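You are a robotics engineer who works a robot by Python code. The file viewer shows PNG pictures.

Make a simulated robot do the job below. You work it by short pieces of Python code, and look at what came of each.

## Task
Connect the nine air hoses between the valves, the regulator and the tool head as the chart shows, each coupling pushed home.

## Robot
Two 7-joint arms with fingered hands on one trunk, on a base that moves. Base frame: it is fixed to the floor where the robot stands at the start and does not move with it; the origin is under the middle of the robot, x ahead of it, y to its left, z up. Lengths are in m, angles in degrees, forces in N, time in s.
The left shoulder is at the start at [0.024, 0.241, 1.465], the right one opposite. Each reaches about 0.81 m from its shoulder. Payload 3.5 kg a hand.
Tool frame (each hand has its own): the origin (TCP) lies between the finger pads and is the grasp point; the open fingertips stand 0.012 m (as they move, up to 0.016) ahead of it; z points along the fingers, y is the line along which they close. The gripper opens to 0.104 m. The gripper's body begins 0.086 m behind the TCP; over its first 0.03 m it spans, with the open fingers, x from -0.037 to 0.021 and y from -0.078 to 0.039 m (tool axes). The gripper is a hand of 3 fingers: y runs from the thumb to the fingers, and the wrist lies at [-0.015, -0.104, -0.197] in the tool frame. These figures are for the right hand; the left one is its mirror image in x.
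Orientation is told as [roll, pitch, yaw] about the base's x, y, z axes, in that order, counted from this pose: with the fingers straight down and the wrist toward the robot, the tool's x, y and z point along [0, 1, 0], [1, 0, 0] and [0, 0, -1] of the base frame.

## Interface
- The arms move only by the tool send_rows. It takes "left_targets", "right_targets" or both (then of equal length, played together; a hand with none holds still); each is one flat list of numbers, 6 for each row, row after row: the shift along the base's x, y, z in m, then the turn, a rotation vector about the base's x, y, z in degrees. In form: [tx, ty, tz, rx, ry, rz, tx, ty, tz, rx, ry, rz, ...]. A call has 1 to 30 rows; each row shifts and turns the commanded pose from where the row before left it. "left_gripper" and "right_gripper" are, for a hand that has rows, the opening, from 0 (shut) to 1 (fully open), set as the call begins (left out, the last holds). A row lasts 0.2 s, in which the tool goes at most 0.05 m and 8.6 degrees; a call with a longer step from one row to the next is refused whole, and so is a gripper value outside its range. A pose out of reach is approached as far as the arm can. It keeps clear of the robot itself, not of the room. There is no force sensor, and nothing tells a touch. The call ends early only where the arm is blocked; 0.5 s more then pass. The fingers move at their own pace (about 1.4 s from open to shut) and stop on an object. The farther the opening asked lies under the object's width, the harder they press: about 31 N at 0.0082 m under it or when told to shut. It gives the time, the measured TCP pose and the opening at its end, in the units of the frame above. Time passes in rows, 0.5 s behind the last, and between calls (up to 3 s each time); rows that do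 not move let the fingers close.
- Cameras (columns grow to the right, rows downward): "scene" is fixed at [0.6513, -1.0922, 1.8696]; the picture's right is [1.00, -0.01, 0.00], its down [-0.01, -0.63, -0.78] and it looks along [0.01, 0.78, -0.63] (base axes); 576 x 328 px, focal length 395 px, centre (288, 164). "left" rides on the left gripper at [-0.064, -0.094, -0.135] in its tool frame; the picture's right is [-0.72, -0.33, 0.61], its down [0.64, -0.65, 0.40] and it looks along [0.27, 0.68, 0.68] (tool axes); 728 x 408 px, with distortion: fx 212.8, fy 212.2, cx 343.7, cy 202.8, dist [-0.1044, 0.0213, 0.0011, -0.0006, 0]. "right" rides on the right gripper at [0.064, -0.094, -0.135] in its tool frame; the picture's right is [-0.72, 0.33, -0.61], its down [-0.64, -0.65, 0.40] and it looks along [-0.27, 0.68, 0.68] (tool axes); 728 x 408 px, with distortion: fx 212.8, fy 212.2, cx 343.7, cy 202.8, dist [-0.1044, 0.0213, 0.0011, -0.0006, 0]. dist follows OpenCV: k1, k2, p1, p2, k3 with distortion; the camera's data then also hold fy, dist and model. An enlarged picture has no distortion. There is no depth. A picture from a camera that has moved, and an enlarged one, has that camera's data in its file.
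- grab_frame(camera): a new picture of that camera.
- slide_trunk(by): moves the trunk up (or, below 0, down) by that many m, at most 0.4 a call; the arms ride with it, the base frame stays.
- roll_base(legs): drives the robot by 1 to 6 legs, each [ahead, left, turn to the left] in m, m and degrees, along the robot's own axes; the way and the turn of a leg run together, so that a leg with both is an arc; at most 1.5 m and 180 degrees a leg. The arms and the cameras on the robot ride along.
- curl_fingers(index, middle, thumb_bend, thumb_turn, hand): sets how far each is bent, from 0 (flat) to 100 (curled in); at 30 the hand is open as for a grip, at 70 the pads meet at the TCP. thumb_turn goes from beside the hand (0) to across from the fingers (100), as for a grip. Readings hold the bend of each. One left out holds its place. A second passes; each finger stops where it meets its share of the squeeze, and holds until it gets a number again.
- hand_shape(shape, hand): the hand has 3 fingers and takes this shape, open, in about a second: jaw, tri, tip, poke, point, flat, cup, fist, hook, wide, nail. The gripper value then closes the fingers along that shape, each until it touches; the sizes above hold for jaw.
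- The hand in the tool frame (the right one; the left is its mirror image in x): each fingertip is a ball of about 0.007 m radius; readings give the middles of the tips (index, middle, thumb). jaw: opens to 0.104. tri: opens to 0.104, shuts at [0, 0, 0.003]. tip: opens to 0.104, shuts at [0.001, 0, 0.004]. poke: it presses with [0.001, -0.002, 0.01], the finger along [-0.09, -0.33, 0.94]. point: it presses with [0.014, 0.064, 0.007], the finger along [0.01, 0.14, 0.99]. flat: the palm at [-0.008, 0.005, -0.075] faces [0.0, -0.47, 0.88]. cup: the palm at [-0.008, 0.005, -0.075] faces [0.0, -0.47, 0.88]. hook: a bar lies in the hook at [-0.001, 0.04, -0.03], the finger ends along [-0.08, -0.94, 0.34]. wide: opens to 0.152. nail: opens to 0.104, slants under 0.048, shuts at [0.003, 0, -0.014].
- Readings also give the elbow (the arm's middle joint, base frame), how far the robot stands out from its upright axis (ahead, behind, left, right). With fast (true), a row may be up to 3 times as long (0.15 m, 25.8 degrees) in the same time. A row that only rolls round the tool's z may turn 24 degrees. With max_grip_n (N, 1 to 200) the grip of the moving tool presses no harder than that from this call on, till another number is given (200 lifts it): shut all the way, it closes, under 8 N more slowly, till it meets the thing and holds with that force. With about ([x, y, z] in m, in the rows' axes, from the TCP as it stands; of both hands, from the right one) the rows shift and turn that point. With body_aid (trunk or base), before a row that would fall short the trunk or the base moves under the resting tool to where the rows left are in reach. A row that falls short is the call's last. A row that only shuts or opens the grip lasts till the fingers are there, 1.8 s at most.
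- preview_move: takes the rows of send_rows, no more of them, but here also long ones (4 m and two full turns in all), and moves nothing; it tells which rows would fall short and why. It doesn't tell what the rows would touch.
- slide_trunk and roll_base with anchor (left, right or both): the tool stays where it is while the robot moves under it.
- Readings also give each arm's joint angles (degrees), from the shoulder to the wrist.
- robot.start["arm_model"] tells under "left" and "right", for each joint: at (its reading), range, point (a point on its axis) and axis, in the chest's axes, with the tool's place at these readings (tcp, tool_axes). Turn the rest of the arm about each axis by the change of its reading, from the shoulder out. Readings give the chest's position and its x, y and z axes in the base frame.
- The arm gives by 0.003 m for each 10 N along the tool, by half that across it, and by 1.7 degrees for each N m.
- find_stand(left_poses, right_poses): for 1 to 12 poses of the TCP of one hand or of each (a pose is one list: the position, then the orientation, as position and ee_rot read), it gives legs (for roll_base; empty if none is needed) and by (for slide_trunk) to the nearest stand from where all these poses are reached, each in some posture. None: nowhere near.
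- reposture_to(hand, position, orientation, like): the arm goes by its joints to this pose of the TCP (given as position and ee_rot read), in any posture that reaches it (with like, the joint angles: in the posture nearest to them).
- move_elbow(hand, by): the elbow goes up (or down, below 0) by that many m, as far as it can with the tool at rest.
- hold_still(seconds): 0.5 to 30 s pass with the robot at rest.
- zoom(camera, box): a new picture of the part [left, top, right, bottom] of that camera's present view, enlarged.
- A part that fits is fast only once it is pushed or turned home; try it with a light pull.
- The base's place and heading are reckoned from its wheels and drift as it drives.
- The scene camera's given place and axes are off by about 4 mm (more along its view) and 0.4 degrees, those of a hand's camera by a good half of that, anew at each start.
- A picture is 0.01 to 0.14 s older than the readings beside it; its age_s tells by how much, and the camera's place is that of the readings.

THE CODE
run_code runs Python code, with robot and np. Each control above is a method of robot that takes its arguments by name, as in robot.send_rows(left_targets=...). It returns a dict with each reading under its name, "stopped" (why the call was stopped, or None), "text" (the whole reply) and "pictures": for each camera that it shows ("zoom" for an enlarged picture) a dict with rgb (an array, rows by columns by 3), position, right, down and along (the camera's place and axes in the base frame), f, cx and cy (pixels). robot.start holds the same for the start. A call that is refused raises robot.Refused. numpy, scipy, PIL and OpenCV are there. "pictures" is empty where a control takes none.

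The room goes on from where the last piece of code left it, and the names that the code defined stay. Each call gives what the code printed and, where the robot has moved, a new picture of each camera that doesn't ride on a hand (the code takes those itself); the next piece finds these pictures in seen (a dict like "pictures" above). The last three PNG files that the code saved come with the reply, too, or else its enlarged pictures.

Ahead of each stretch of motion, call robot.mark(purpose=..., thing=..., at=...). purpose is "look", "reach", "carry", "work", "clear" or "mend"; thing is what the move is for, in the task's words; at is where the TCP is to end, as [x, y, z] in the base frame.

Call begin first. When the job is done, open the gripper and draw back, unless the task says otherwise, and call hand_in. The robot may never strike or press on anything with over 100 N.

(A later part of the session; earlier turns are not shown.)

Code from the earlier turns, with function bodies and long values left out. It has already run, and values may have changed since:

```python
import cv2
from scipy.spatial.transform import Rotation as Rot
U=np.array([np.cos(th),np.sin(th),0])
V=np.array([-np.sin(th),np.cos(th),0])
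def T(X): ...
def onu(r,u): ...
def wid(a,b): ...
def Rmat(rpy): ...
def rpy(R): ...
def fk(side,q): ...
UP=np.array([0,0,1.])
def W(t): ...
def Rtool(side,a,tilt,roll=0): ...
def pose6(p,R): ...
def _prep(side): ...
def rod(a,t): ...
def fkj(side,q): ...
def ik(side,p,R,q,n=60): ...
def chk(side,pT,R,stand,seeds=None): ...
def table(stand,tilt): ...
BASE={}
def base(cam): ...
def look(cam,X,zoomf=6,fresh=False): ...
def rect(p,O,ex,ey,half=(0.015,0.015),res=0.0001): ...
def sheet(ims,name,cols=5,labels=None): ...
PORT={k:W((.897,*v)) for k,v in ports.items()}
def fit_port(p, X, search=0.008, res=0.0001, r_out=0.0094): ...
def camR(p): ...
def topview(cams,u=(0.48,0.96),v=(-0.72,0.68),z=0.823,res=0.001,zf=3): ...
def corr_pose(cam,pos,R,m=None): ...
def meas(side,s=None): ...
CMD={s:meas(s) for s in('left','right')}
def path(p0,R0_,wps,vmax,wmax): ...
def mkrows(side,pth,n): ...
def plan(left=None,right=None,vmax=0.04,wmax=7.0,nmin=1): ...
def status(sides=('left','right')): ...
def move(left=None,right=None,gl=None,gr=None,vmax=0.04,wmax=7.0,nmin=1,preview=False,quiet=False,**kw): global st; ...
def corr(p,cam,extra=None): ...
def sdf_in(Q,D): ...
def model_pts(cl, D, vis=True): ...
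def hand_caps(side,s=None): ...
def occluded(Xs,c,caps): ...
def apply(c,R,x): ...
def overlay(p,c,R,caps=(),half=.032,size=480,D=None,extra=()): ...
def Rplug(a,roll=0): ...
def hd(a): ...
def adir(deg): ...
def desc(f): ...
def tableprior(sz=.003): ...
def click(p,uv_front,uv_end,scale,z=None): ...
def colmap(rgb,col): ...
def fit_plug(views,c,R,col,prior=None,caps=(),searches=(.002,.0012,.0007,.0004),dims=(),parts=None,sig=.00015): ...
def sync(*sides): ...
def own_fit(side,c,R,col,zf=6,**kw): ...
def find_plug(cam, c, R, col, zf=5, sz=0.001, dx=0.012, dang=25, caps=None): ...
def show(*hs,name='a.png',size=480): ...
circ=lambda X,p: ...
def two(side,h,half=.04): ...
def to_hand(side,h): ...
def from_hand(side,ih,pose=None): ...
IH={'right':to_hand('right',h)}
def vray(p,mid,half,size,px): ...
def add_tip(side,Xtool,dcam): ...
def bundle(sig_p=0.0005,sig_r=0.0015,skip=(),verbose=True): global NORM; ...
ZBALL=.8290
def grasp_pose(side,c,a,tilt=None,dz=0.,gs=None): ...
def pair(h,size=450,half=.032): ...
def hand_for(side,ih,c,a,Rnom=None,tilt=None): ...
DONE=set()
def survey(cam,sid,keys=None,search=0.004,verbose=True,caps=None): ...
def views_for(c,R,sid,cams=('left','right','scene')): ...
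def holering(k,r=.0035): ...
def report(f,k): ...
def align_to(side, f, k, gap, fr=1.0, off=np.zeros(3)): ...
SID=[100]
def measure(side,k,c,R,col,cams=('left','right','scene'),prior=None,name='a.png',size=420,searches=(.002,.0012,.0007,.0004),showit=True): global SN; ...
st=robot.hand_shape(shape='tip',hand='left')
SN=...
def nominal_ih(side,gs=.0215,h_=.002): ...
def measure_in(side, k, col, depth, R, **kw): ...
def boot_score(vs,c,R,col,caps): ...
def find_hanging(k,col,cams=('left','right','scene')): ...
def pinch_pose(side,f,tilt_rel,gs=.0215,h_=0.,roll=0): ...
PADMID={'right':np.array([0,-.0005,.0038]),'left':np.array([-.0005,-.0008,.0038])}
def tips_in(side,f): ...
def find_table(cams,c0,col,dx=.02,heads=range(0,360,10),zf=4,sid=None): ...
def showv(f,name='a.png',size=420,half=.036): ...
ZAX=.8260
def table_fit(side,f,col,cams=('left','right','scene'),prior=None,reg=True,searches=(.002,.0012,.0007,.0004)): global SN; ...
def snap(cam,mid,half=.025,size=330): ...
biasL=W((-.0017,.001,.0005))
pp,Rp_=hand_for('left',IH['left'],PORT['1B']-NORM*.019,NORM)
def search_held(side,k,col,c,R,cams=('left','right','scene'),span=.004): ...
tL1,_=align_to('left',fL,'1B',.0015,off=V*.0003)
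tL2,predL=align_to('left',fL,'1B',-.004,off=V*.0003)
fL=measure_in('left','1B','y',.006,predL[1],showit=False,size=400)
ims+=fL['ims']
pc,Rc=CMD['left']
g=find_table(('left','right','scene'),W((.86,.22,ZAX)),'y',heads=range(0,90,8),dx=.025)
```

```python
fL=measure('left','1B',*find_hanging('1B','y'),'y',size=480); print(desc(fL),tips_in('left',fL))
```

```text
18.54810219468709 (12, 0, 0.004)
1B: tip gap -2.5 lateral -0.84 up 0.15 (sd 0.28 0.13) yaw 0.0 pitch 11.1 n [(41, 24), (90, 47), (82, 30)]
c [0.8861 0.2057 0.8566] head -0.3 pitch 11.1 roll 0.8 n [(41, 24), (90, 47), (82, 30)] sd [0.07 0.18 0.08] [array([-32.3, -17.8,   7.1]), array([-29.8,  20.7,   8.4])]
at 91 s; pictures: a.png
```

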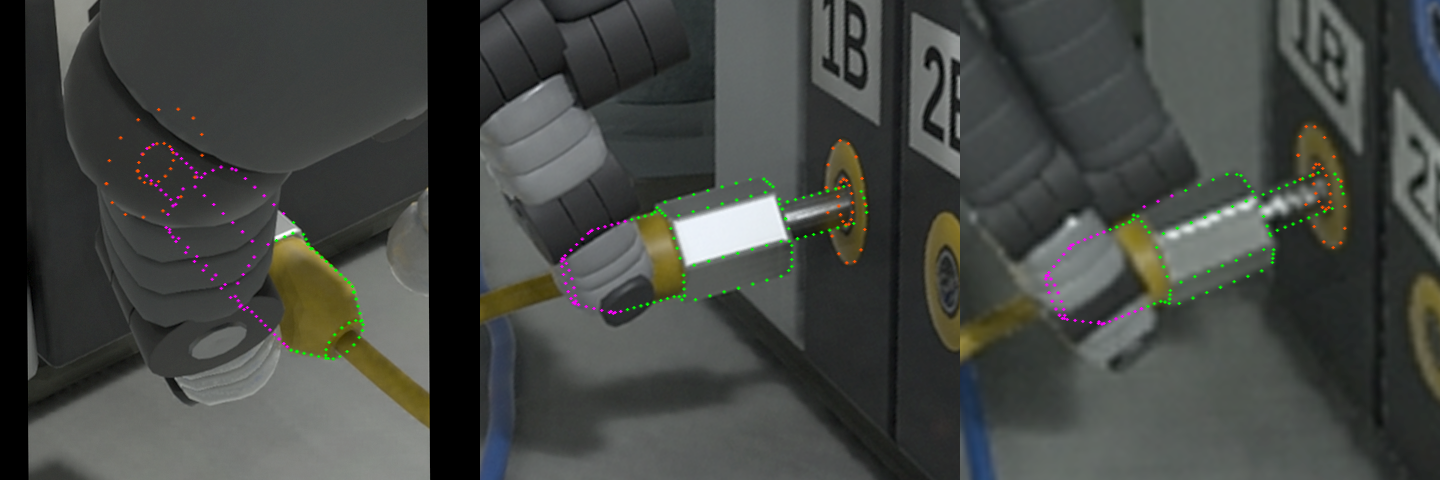

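```python
def true_hand(side,sid=None):
    sid=sid or 'm%d'%SID[0]; pp,RR=meas(side); b=BASE.get(side) or base(side); n=SN.get((sid,side))
    if n is None: return pp,RR
    Rc=camR(b); c=np.array(b['position']); dR=Rc@Rot.from_rotvec(n[3:]).as_matrix()@Rc.T
    return c+Rc@n[:3]+dR@(pp-c),dR@RR
def tips_in(side,f):
    pp,RR=true_hand(side); ft=np.array(st[side+'_fingertips']); return [(Rplug(f['R'][:,0]).T@(pp+RR@t-f['c'])*1000).round(1) for t in ft[[0,2]]]
def rel_move(side,pose):
    # command that brings the true hand pose to 'pose'
    pp,RR=true_hand(side); pc,Rc=CMD[side]; return pc+pose[0]-pp,pose[1]@RR.T@Rc
print(tips_in('left',fL))
tg=rel_move('left',pinch_pose('left',fL,31,gs=.0245,h_=-.0003))
robot.mark(purpose='mend',thing='yellow hose coupling at 1B',at=list(tg[0]))
move(left=[tg],vmax=.005,wmax=2)
f1=measure('left','1B',fL['c'],fL['R'],'y',size=400,showit=False); print(tips_in('left',f1)); ims=f1['ims']
pc,Rc=CMD['left']
move(left=[(pc,Rc)],gl=0.0,max_grip_n=8,nmin=4)
f2=measure('left','1B',f1['c'],f1['R'],'y',size=400,showit=False); print(tips_in('left',f2)); ims+=f2['ims']
sheet(ims,'a.png',3)
```

```text
[array([-33.2, -18.6,   6.6]), array([-30.7,  19.9,   7.8])]
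l T [0.8607 0.205  0.8568] err mm [-1.5  0.4  0.5] deg [ 0.07  0.05 -0.05] gap 0.0235 idx [-0.2 18.7  4.2] thb [  0.5 -19.9   2.8] elb [0.49 0.4  1.09] q [  37   43  -48   78   90  -34 -104]
1B: tip gap -2.4 lateral -0.14 up -0.16 (sd 0.22 0.11) yaw 1.1 pitch 10.6 n [(62, 30), (62, 42), (61, 34)]
[array([-23.6, -19.8,   1.3]), array([-23. ,  18.8,   2.5])]
l T [0.8607 0.2049 0.8566] err mm [-1.5  0.3  0.3] deg [0.07 0.05 0.05] gap 0.0099 idx [-1.2  8.8  4.4] thb [  0.  -13.8   3.2] elb [0.49 0.4  1.09] q [  37   43  -48   78   90  -34 -104]
1B: tip gap -2.4 lateral -0.93 up 0.16 (sd 0.33 0.14) yaw -2.8 pitch 9.4 n [(39, 16), (70, 35), (57, 21)]
[array([-23.3, -11.7,  -0.9]), array([-24.1,  10.9,   0.8])]
at 96 s; pictures: scene, a.png
```

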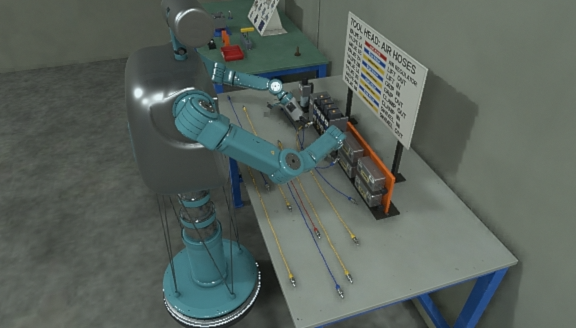

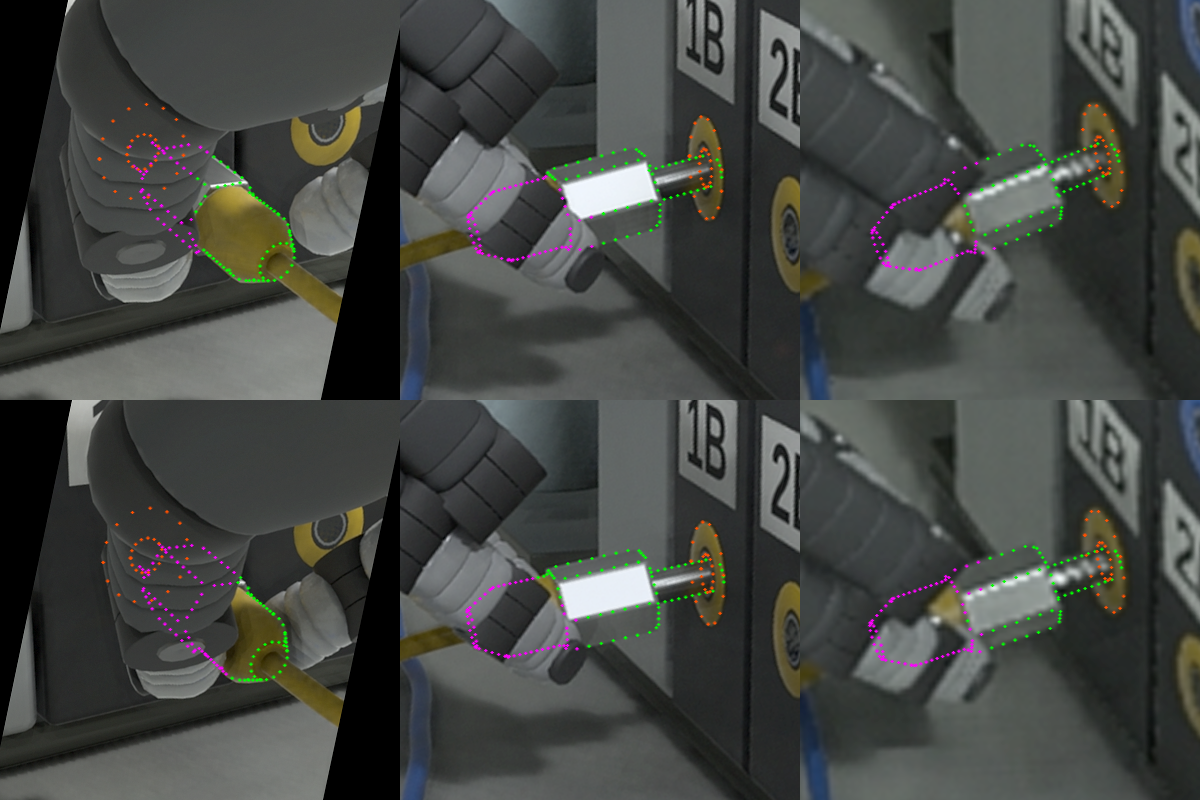

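```python
robot.mark(purpose='work',thing='yellow hose coupling into 1B',at=list(CMD['left'][0]+NORM*.014+UP*.006))
f2b=dict(f2); 
tL,predL=align_to('left',f2,'1B',-.0026,off=-V*.0005)
move(left=[tL],max_grip_n=22,vmax=.003,wmax=3)
f3=measure_in('left','1B','y',.003,predL[1],size=400,showit=False); print(tips_in('left',f3)); ims=list(f3['ims'])
pc,Rc=CMD['left']
move(left=[(pc+NORM*.003,Rc)],vmax=.0015)
f4=measure_in('left','1B','y',.005,predL[1],size=400,showit=False); print(tips_in('left',f4)); ims+=f4['ims']
sheet(ims,'a.png',3)
```

```text
l T [0.8614 0.204  0.861 ] err mm [-1.1  0.9 -1.2] deg [ 0.02  0.34 -0.1 ] gap 0.0083 idx [-1.2  8.8  4.4] thb [  0.  -13.2   3.1] elb [0.5  0.39 1.1 ] q [ 43  42 -51  76  87 -42 -91]
1B: tip gap -3.0 lateral -0.16 up -0.03 (sd 0.29 0.11) yaw 0.9 pitch -1.0 n [(39, 21), (66, 35), (47, 22)]
[array([-23.6, -10. ,  -2.7]), array([-24.1,  12. ,  -0.9])]
l T [0.8633 0.2052 0.8629] err mm [-2.1  2.   0.7] deg [-0.07  0.14 -0.  ] gap 0.0083 idx [-4.9  9.   3.6] thb [ -1.8 -11.8   1.9] elb [0.51 0.39 1.1 ] q [ 43  41 -51  75  87 -42 -92]
1B: tip gap -4.3 lateral -0.14 up 0.09 (sd 0.31 0.13) yaw 2.6 pitch -1.5 n [(36, 19), (75, 33), (55, 25)]
[array([-26.2,  -8.5,  -3.1]), array([-24.7,  12.3,  -0. ])]
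at 99 s; pictures: scene, a.png
```

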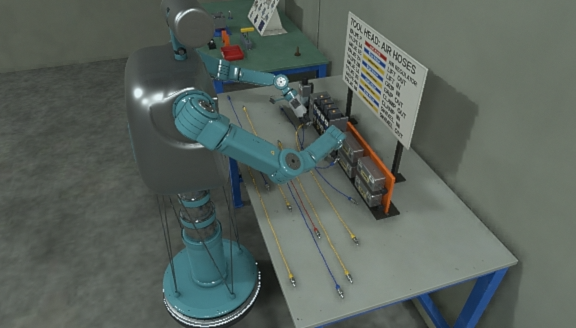

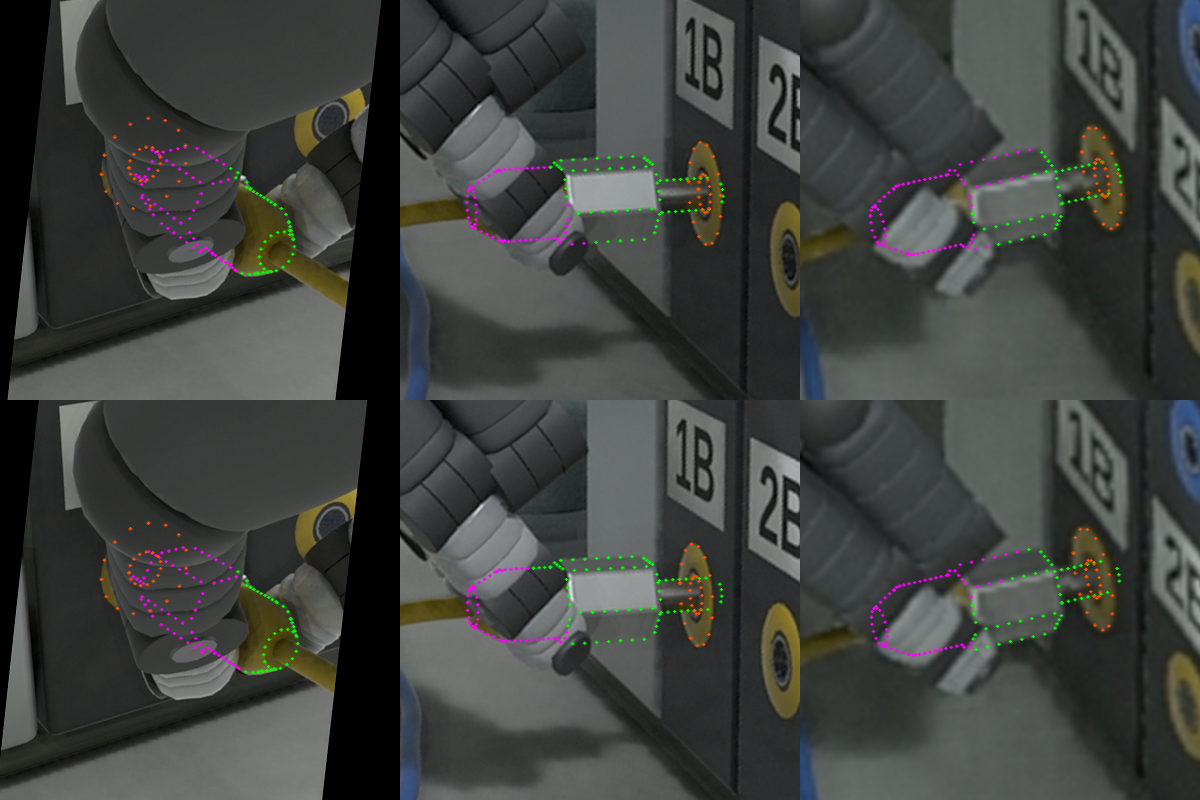

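```python
pc,Rc=CMD['left']
move(left=[(pc+NORM*.004-V*.0005,Rc)],vmax=.002)
f4=measure_in('left','1B','y',.008,predL[1],size=400,showit=False); print(tips_in('left',f4)); ims=list(f4['ims'])
if abs(f4['R'][2,0])<.15:
    pc,Rc=CMD['left']
    move(left=[(pc+NORM*.004,Rc)],vmax=.002)
    f4=measure_in('left','1B','y',.012,predL[1],size=400,showit=False); print(tips_in('left',f4)); ims+=f4['ims']
sheet(ims,'a.png',3)
```

```text
l T [0.8655 0.203  0.8629] err mm [-3.9  0.4  0.7] deg [-0.08  0.24 -0.  ] gap 0.0072 idx [-2.3  8.8  4. ] thb [ -0.9 -12.6   2.7] elb [0.51 0.39 1.1 ] q [ 44  41 -51  75  87 -42 -92]
1B: tip gap -6.6 lateral -0.53 up 0.18 (sd 0.31 0.13) yaw 2.4 pitch -0.5 n [(36, 20), (65, 31), (49, 26)]
[array([-23.1, -10. ,  -2.2]), array([-22.9,  11.4,  -0.4])]
l T [0.867  0.2039 0.8612] err mm [-6.5  1.2 -1. ] deg [-0.18  0.44 -0.2 ] gap 0.0072 idx [-2.3  8.8  4. ] thb [ -2.1 -12.4   2. ] elb [0.51 0.39 1.1 ] q [ 44  40 -51  73  88 -42 -93]
1B: tip gap -8.0 lateral -0.08 up -0.15 (sd 0.31 0.14) yaw 2.7 pitch 0.7 n [(35, 18), (66, 29), (49, 26)]
[array([-25.4, -10.8,  -1.2]), array([-26.2,  10.5,   0.6])]
at 100 s; pictures: scene, a.png
```

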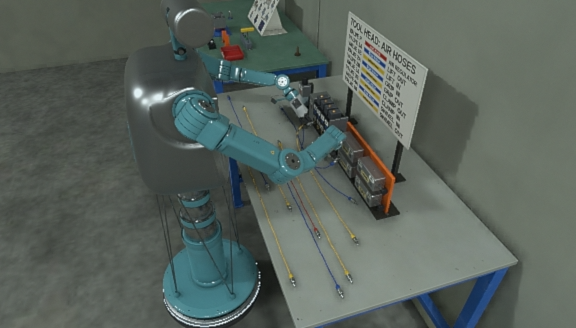

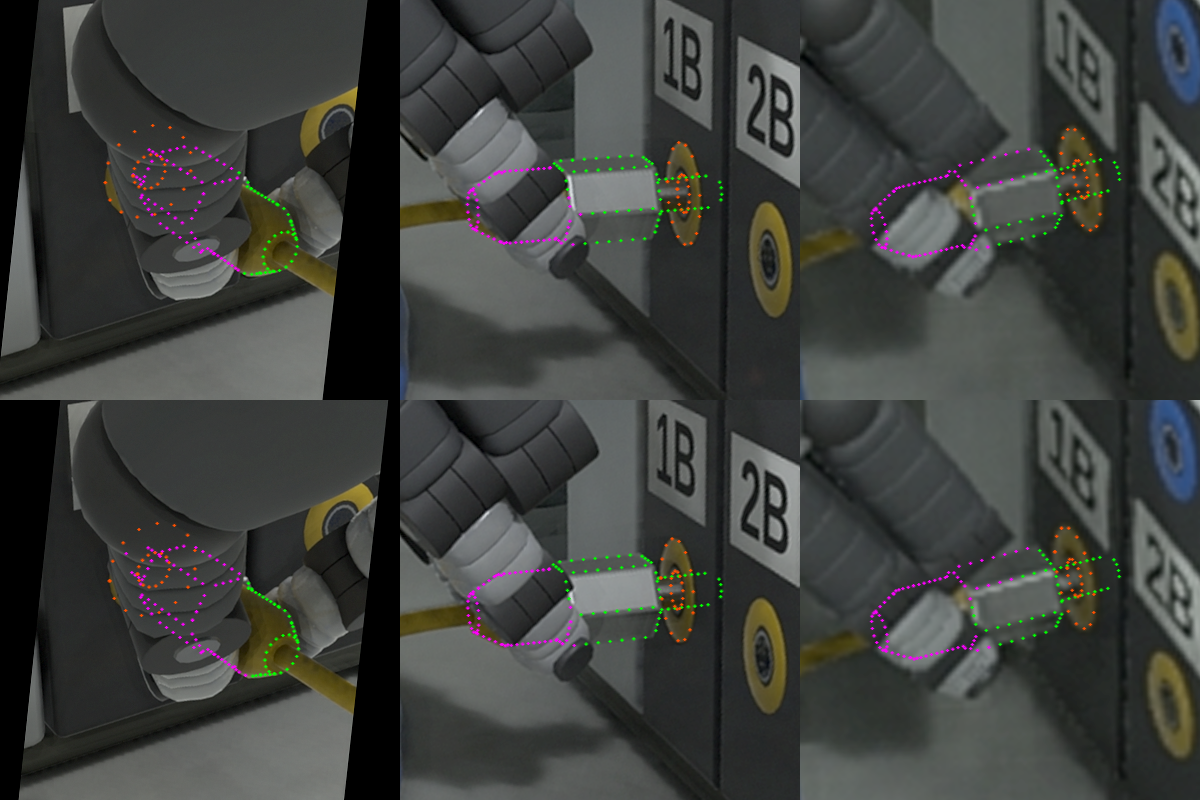

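```python
pc,Rc=CMD['left']
move(left=[(pc+NORM*.001+V*.0016,Rc),(pc+NORM*.003+V*.0016,Rc)],vmax=.001)
f4=measure_in('left','1B','y',.012,predL[1],size=400,showit=False); print(tips_in('left',f4)); ims=list(f4['ims'])
sheet(ims,'a.png',3)
```

```text
l T [0.8683 0.2042 0.8613] err mm [-8.1 -0.  -0.9] deg [-0.08  0.44 -0.3 ] gap 0.0072 idx [-2.3  8.8  4. ] thb [ -2.1 -12.4   2. ] elb [0.51 0.39 1.1 ] q [ 44  40 -51  72  88 -43 -94]
1B: tip gap -9.4 lateral -0.48 up 0.12 (sd 0.40 0.17) yaw 0.9 pitch 1.4 n [(34, 18), (65, 26), (48, 21)]
[array([-23.5, -10.6,  -2.9]), array([-25. ,  10.6,  -1.1])]
at 104 s; pictures: scene, a.png
```

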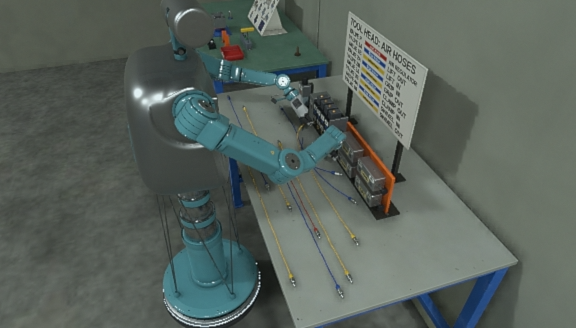

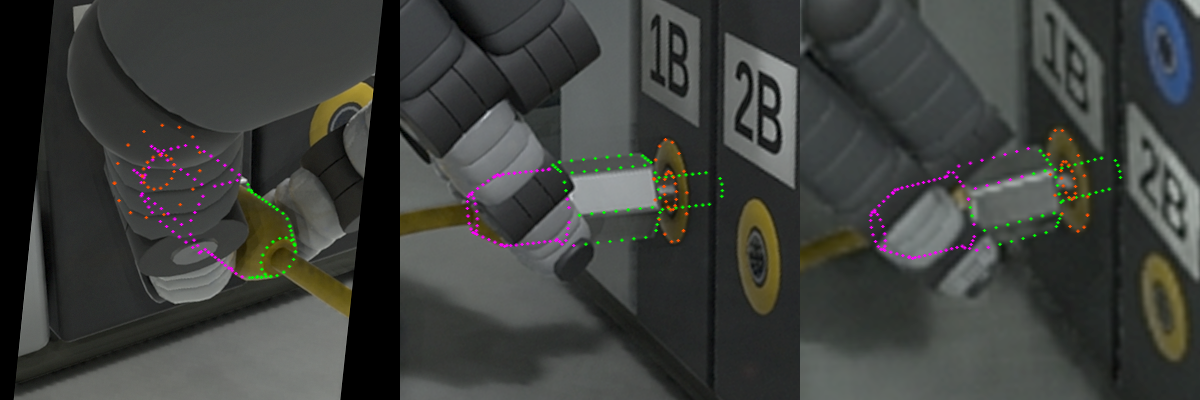

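```python
print(st['chest position'],st['robot x, y, heading'],st['chest axes'][2])
ims=[]
for i in range(2):
    pc,Rc=CMD['left']
    move(left=[(pc+NORM*.003+UP*.0004,Rc)],vmax=.0015)
    f4=measure_in('left','1B','y',.013,predL[1],size=400,showit=False); print(tips_in('left',f4)); ims+=list(f4['ims'])
    print(st['chest position'],st['robot x, y, heading'],st['chest axes'][2])
    if (f4['c']-PORT['1B'])@NORM>-.001 or abs(f4['R'][2,0])>.1: break
sheet(ims,'a.png',3)
```

```text
[0.317, 0.0656, 1.2755] [0.2908, 0.0563, 17.4] [0.0743, 0.0232, 0.997]
l T [0.8708 0.2033 0.8605] err mm [-8.6 -0.9 -2.1] deg [ 0.01  0.64 -0.4 ] gap 0.0074 idx [-2.3  8.8  4. ] thb [ -3.  -12.2   0.9] elb [0.52 0.39 1.09] q [ 45  39 -51  72  88 -43 -94]
1B: tip gap -9.8 lateral 0.70 up -0.17 (sd 0.36 0.15) yaw 3.3 pitch 1.4 n [(33, 24), (63, 30), (42, 13)]
[array([-22.1, -10.8,  -1.1]), array([-24. ,  10.3,   1.2])]
[0.3168, 0.0655, 1.2755] [0.2908, 0.0563, 17.4] [0.0741, 0.0232, 0.997]
l T [0.8753 0.2054 0.8603] err mm [-7.1  1.2 -2.7] deg [ 0.01  0.64 -0.4 ] gap 0.0074 idx [-2.3  8.8  4. ] thb [ -2.  -11.8   2.4] elb [0.52 0.38 1.1 ] q [ 45  39 -51  70  89 -44 -95]
1B: tip gap -13.6 lateral 1.05 up -0.21 (sd 0.32 0.16) yaw 3.1 pitch -0.0 n [(41, 27), (61, 21), (42, 13)]
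[array([-21. , -10.6,  -3.9]), array([-21.3,  10. ,  -2.4])]
[0.3175, 0.0657, 1.2755] [0.2909, 0.0563, 17.4] [0.0747, 0.0233, 0.9969]
at 106 s; pictures: scene, a.png
```

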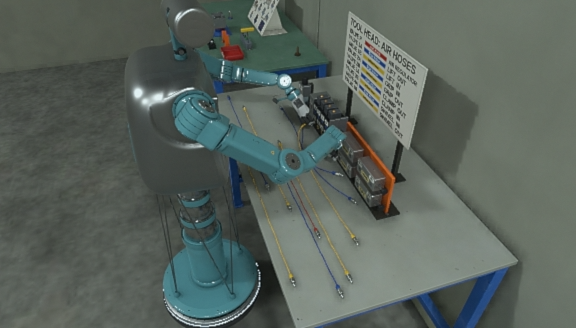

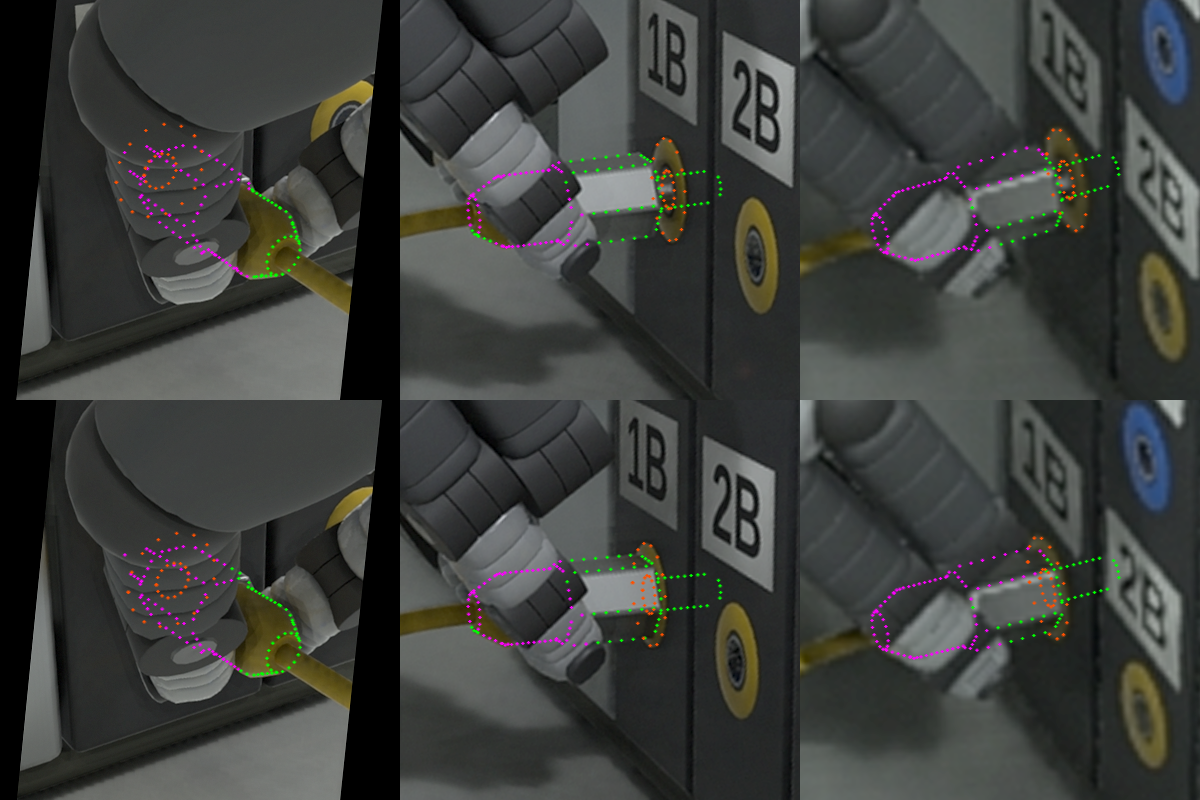

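```python
pc,Rc=CMD['left']
move(left=[(pc-NORM*.0085-UP*.002,Rc)],vmax=.003)
f4=measure_in('left','1B','y',.0135,predL[1],size=400); print(tips_in('left',f4))
```

```text
l T [0.873  0.2043 0.8615] err mm [-0.9  0.1  0.5] deg [-0.17  0.14 -0.1 ] gap 0.0077 idx [-0.9  9.5  3.3] thb [ -0.7 -13.4   2. ] elb [0.51 0.38 1.1 ] q [ 44  40 -50  72  88 -43 -94]
1B: tip gap -13.6 lateral -0.17 up -0.06 (sd 0.34 0.16) yaw -0.3 pitch -0.7 n [(37, 23), (64, 26), (44, 19)]
[array([-21.7, -12.2,  -2.3]), array([-23.5,  10.7,  -1.2])]
at 107 s; pictures: scene, a.png
```

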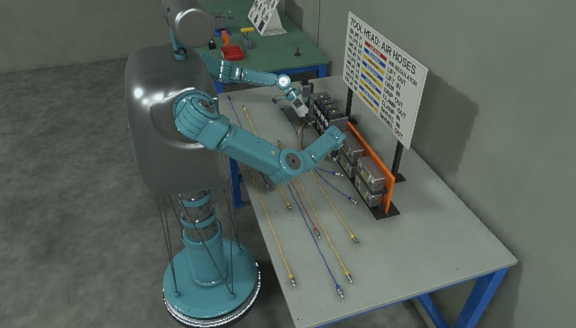

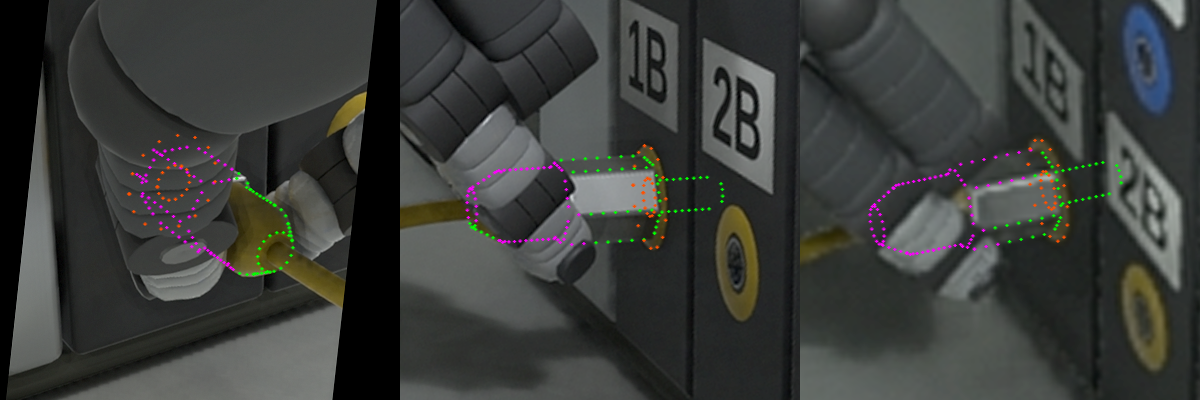

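```python
pc,Rc=CMD['left']
move(left=[(pc-NORM*.003,Rc)],vmax=.003)
f4=measure_in('left','1B','y',.0135,predL[1],size=400,showit=False); print(tips_in('left',f4))
if (f4['c']-PORT['1B'])@NORM>-.0015:
    DONE.add('1B'); pc,Rc=CMD['left']
    robot.mark(purpose='clear',thing='yellow hose coupling at 1B',at=list(pc-NORM*.015+UP*.03))
    move(left=[(pc+NORM*.002,Rc)],gl=0.24,max_grip_n=200,nmin=2)
sheet(topview(['left','right'],u=(.62,.92),v=(-.62,.12),res=.0005,zf=3),'b.png',1)
```

```text
l T [0.8686 0.2068 0.8569] err mm [-2.3  2.6 -4.1] deg [ 0.12  0.35 -0.  ] gap 0.0074 idx [-1.7  5.8  2.9] thb [ 0.8 -9.5  1.2] elb [0.51 0.39 1.1 ] q [ 44  40 -51  73  88 -42 -93]
1B: tip gap -1.9 lateral -3.26 up 1.72 (sd 0.41 0.22) yaw -4.6 pitch 2.8 n [(50, 7), (67, 10), (35, 13)]
[array([-16.1,  -5.8,  -8.1]), array([-16.7,   9.5,  -5.2])]
at 108 s; pictures: scene, b.png
```

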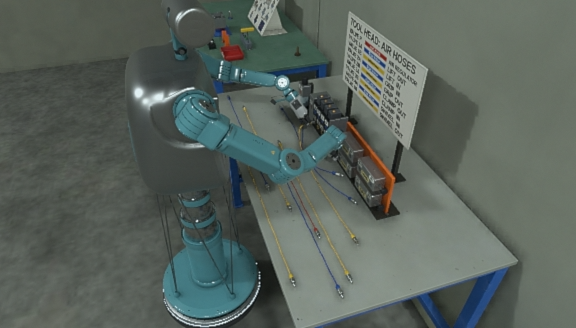

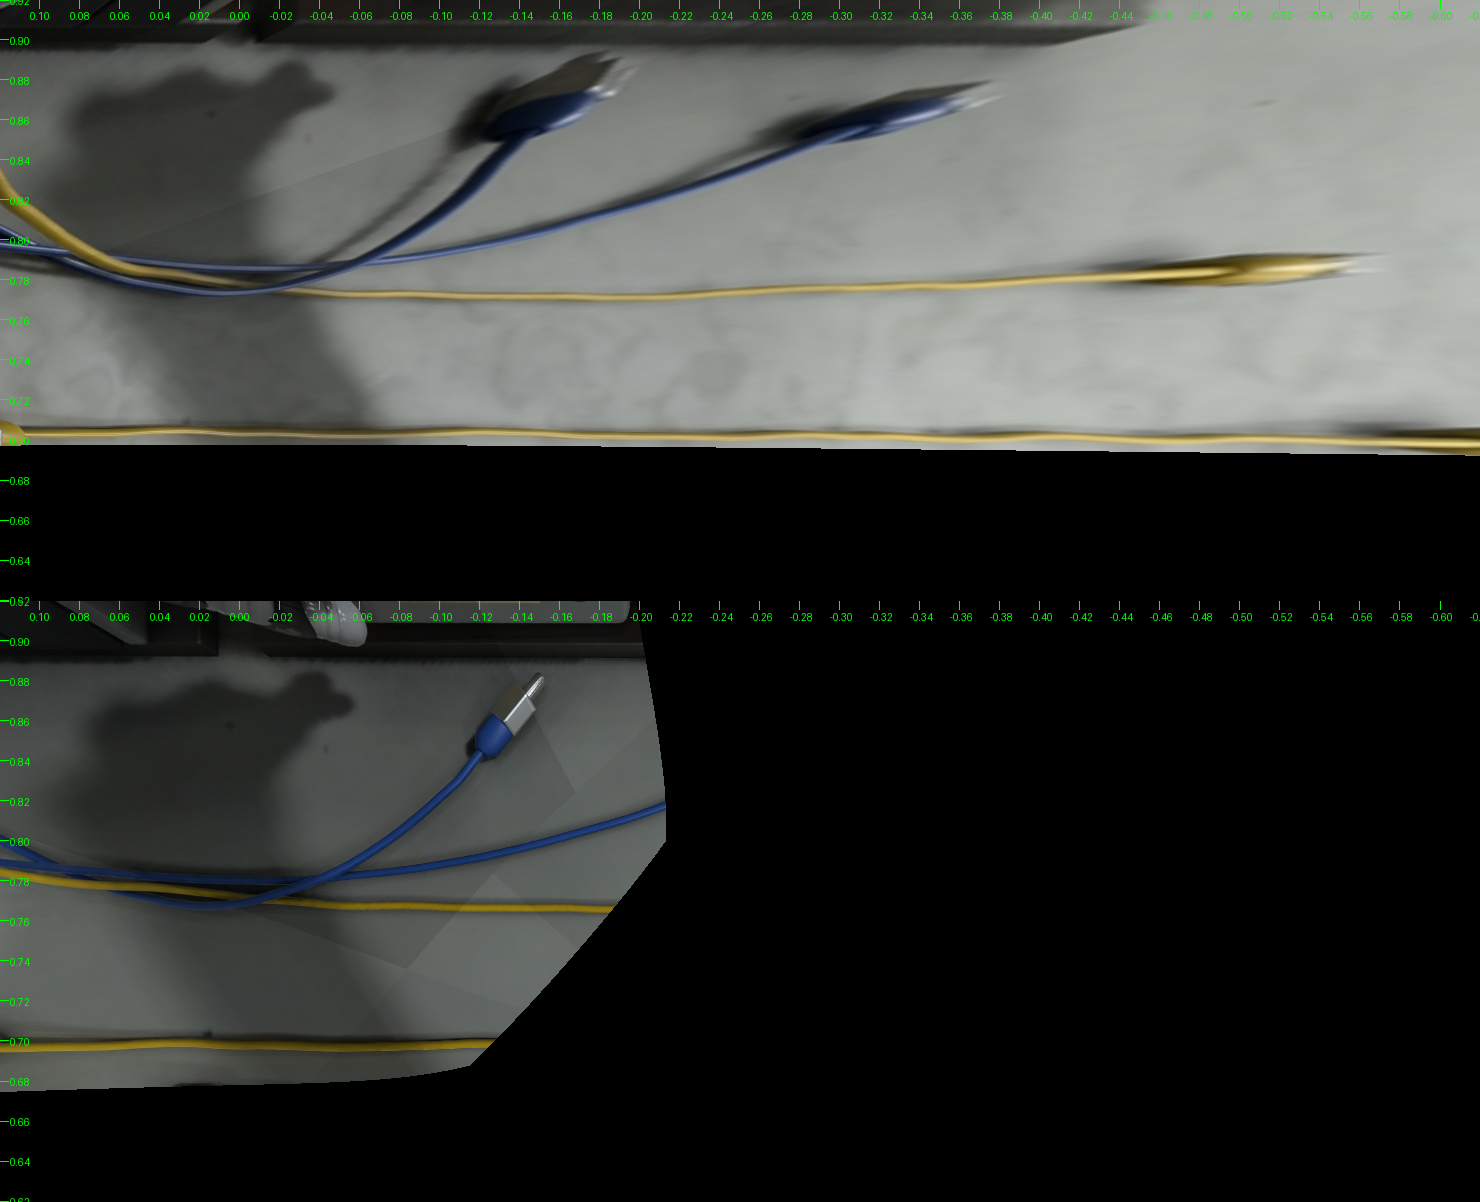

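```python
def home_check(k,col,cams=('left','right','scene'),size=450,showit=True,name='a.png'):
    R=Rplug(NORM); c=PORT[k]-NORM*.0004
    vs=views_for(c,R,'m%d'%SID[0],cams); ims=[overlay(q,c,R,hand_caps('left')+hand_caps('right'),size=size,half=.036) for q in vs]
    if showit: sheet(ims,name)
    return ims
home_check('1B','y',size=520);
```

```text
at 108 s; pictures: a.png
```

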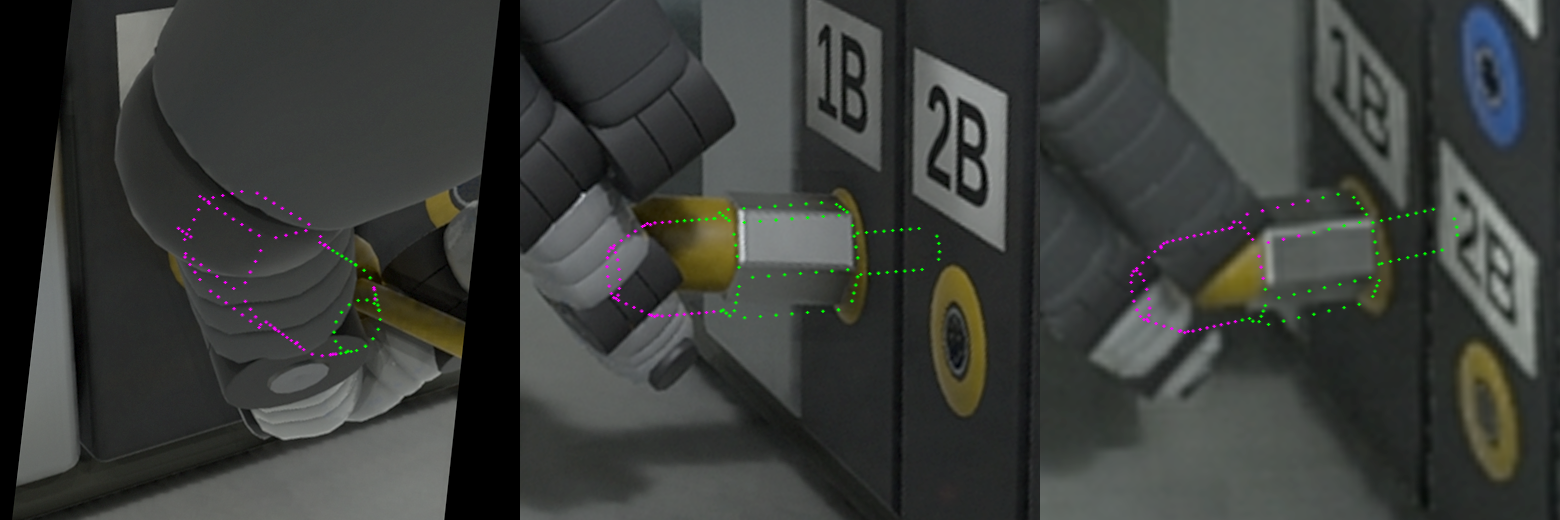

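```python
DONE.add('1B'); pc,Rc=CMD['left']
robot.mark(purpose='clear',thing='yellow hose coupling at 1B',at=list(pc-NORM*.015+UP*.03))
move(left=[(pc,Rc)],gl=0.24,max_grip_n=200,nmin=2)
move(left=[(pc-NORM*.008+UP*.022,Rtool('left',NORM,26))],vmax=.012)
survey('left','h1',verbose=False);survey('right','h1',verbose=False);SN=bundle()
fH=measure('left','1B',PORT['1B']-NORM*.0004,Rplug(NORM),'y',size=450)
gB4=find_table(('left','right','scene'),W((.85,-.127,ZAX)),'b',heads=range(-70,0,8),dx=.012); showv(gB4,'b.png')
```

```text
l T [0.8687 0.2044 0.862 ] err mm [-2.2  0.1  1. ] deg [-0.07  0.14 -0.2 ] gap 0.0264 idx [-0.3 20.3  3.5] thb [  0.2 -20.5   2.8] elb [0.51 0.39 1.1 ] q [ 44  40 -50  73  88 -42 -93]
l T [0.862 0.204 0.883] err mm [-0.9 -0.2 -0. ] deg [-0.3  -0.1  -0.03] gap 0.0263 idx [-0.3 20.3  3.5] thb [  0.2 -20.5   2.8] elb [0.52 0.39 1.11] q [ 48  40 -51  72  90 -52 -91]
rms 0.36 u0,yaw [-0.0008 -0.0048] 4B [0.8965 0.0712 0.8598] LO [ 0.895  -0.2507  0.8594]
left [-0.72  1.3  -1.45] [ 0.112  0.138 -0.266] sd [0.43 0.29 0.46]
right [1.81 2.94 1.79] [-0.13   0.215 -0.189] sd [0.45 0.21 0.32]
1B: tip gap -13.2 lateral -0.07 up -0.07 (sd 0.30 0.15) yaw 0.9 pitch -1.3 n [(47, 15), (111, 54), (93, 34)]
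coarse 34.7 c [ 0.8733 -0.1426  0.8269] head -38.4 pitch -0.6 roll -1.0 n [(110, 45), (119, 55), (127, 60)] sd [0.05 0.06 0.07]
at 111 s; pictures: scene, a.png, b.png
```

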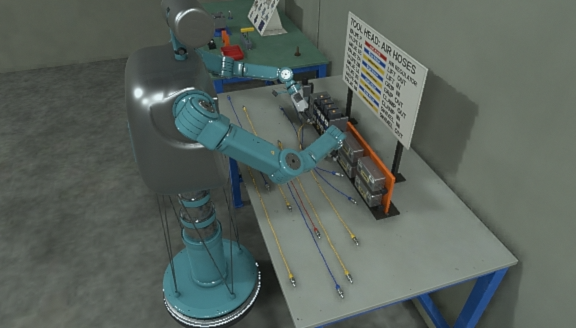

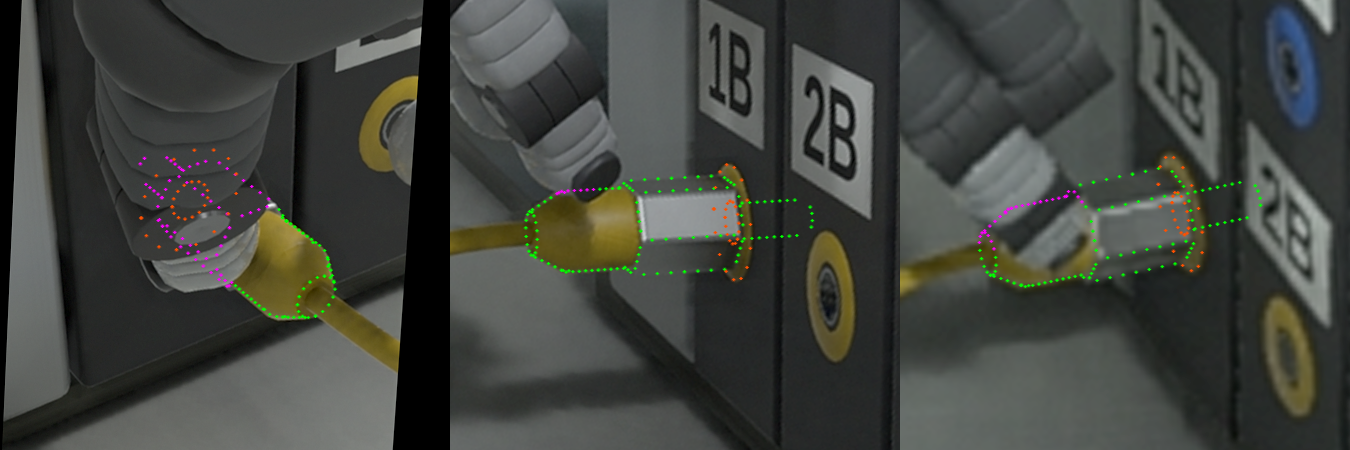

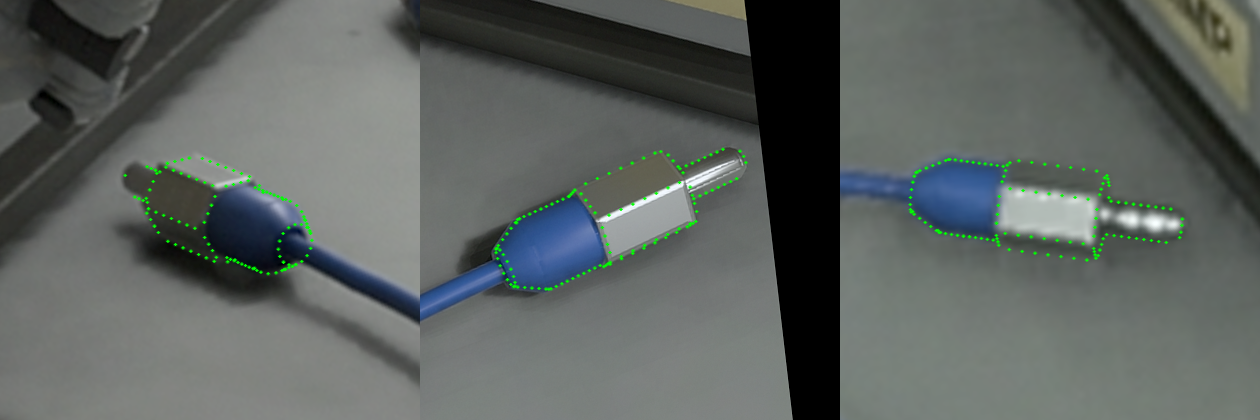

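```python
TILT=28; GS=.0248; ZAX=.8265
BIAS={'left':W((-.0013,.0003,0.)),'right':W((-.0012,-.0002,-.0005))}
def hose_at(cam,col,X0,rad=.03,z=.8215,zf=4,sid=None):
    p=corr(look(cam,np.array([X0[0],X0[1],z]),zf),cam,SN.get(('m%d'%SID[0],cam)))
    O=np.array([X0[0],X0[1],z]); res=.0002; im=rect(p,O,U,V,(rad,rad),res); cm=colmap(im,col)
    m=cm>max(.25,.5*np.percentile(cm,99.5)); iy,ix=np.nonzero(m); Pn=np.stack([ix*res-rad,iy*res-rad],1)
    n_,lab=cv2.connectedComponents(m.astype(np.uint8)); L=lab[iy,ix]
    big=[l for l in range(1,n_) if (L==l).sum()>300]; l=min(big,key=lambda l:np.linalg.norm(Pn[L==l],axis=1).min()); Pn=Pn[L==l]
    c=Pn[np.linalg.norm(Pn,axis=1).argmin()]
    for _ in range(3):
        Q=Pn[np.linalg.norm(Pn-c,axis=1)<.014]; c=Q.mean(0); d=np.linalg.svd(Q-c)[2][0]; c=c-d*(c@d)
    return O+c[0]*U+c[1]*V,d[0]*U+d[1]*V
def descend(side,g,via=(),op=.22,dz=-.0007,vmax=.03):
    pg,Rg=grasp_pose(side,g['c'],g['R'][:,0],dz=dz); pg=pg-BIAS[side]
    move(**{side:list(via)+[(pg+UP*.018,Rg)],'g'+side[0]:op},max_grip_n=200,vmax=vmax,nmin=4,quiet=True)
    move(**{side:[(pg,Rg)]},vmax=.009)
pc,Rc=CMD['right']
robot.mark(purpose='mend',thing='blue hose coupling',at=list(grasp_pose('right',gB4['c'],gB4['R'][:,0])[0]))
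descend('right',gB4,via=[(pc-U*.02-V*.015,Rot.from_rotvec(UP*-.2).as_matrix()@Rc)])
h=table_fit('right',gB4,'b',prior=tableprior(.0005)); showv(h,size=400,half=.03)
Xh,dh=hose_at('left','b',W((.812,-.19,0))); print(T(Xh),hd(dh))
```

```text
r T [ 0.8531 -0.1261  0.8327] err mm [-0.9 -0.6  0.5] deg [-0.08 -0.58 -0.1 ] gap 0.0242 idx [ 0.  18.7  4.5] thb [ -0.9 -18.9   1.3] elb [ 0.52 -0.35  1.04] q [ 39  20 -56  82  13 -50  -4]
c [ 0.8735 -0.143   0.8275] head -38.9 pitch 0.7 roll -1.4 n [(56, 33), (53, 30), (101, 58)] sd [0.07 0.15 0.13] [array([-24.7,  19.1,   1.4]), array([-25.1, -18.5,   4.5])]
[ 0.8146 -0.1893  0.8215] 105.19558688881156
at 113 s; pictures: scene, a.png
```

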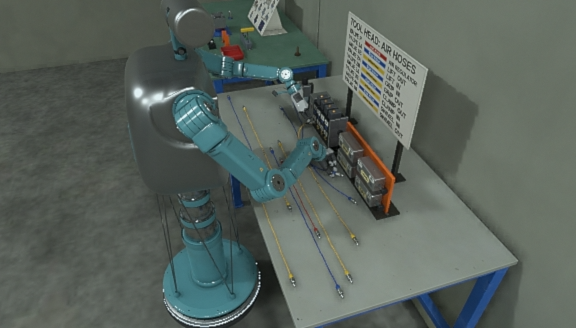

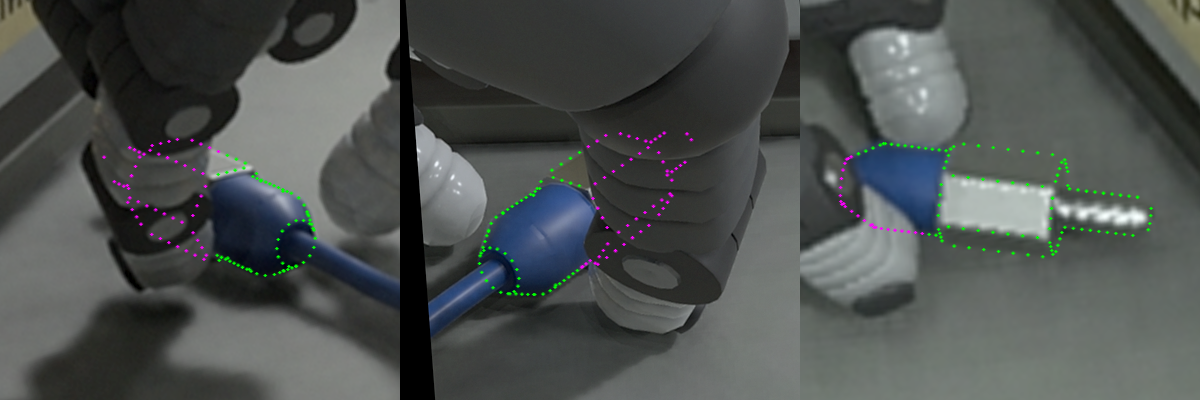

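```python
pc,Rc=CMD['right']
move(right=[(pc,Rc)],gr=0.0,max_grip_n=5,nmin=5)
def own_snap(side,size=400,half=.022):
    # picture fixed in the hand, centred on the pinch
    b=base(side); pp,RR=meas(side); Rn=Rtool(side,U,TILT); mid=pp+RR@PADMID[side]; p=corr(look(side,mid,6),side)
    al=mid-p['position']; al/=np.linalg.norm(al); up=RR@Rn.T@UP; rt=np.cross(al,up); rt/=np.linalg.norm(rt)
    im=rect(p,mid,rt,np.cross(al,rt),(half,half),2*half/(size-1))[:size,:size]; return (255*(im/255.)**.7).astype(np.uint8)
s0=own_snap('right')
def over_ridge(side,X,a,dz):
    R=Rtool(side,a,TILT); g=np.array([X[0],X[1],ZBALL+dz])+a*.001; return g-R@PADMID[side]-BIAS[side],R
aR=adir(hd(-dh)+18)
up_=over_ridge('right',Xh,aR,.011)
robot.mark(purpose='work',thing='blue hose coupling, seated deeper in the fingers',at=list(up_[0]-UP*.012))
move(right=[(pc+UP*.012,Rc),up_],vmax=.02,wmax=6)
s1=own_snap('right')
c,R=from_hand('right',nominal_ih('right',GS,.003)); h=table_fit('right',dict(c=c,R=R),'b')
Xh2,dh2=hose_at('right','b',Xh+dh*.035,rad=.02); print(T(Xh2),hd(dh2),np.cross(dh,Xh2-Xh)[2], 'boot over hose',np.cross(dh,h['c']-h['R'][:,0]*.026-Xh)[2])
sheet([s0,s1]+[overlay(q,h['c'],h['R'],h['caps'],size=400,half=.03) for q in h['vs']],'a.png',3)
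```

```text
r T [ 0.8513 -0.1262  0.8329] err mm [-2.7 -0.7  0.7] deg [ 0.07 -0.56  0.  ] gap 0.0019 idx [0.9 9.6 5. ] thb [ -0.8 -11.6   3.1] elb [ 0.52 -0.35  1.04] q [ 38  20 -56  83  13 -50  -4]
r T [ 0.8151 -0.1875  0.8444] err mm [-0.7  0.6  0.5] deg [-0.05  0.08 -0.3 ] gap 0.0034 idx [ 1.3 11.3  4.8] thb [ -0.5 -11.3   4.3] elb [ 0.48 -0.37  1.02] q [ 30  24 -49  96   0 -65  11]
c [ 0.8292 -0.2111  0.8375] head -56.5 pitch -0.9 roll -4.0 n [(49, 16), (33, 21), (101, 66)] sd [0.1  0.19 0.2 ] [array([-26.7,  13.1,   1.8]), array([-25.6,  -9.5,   3.2])]
[ 0.8051 -0.1556  0.8215] 100.81865920431127 0.0003432593888627669 boot over hose -0.00022372925696036595
at 117 s; pictures: scene, a.png
```

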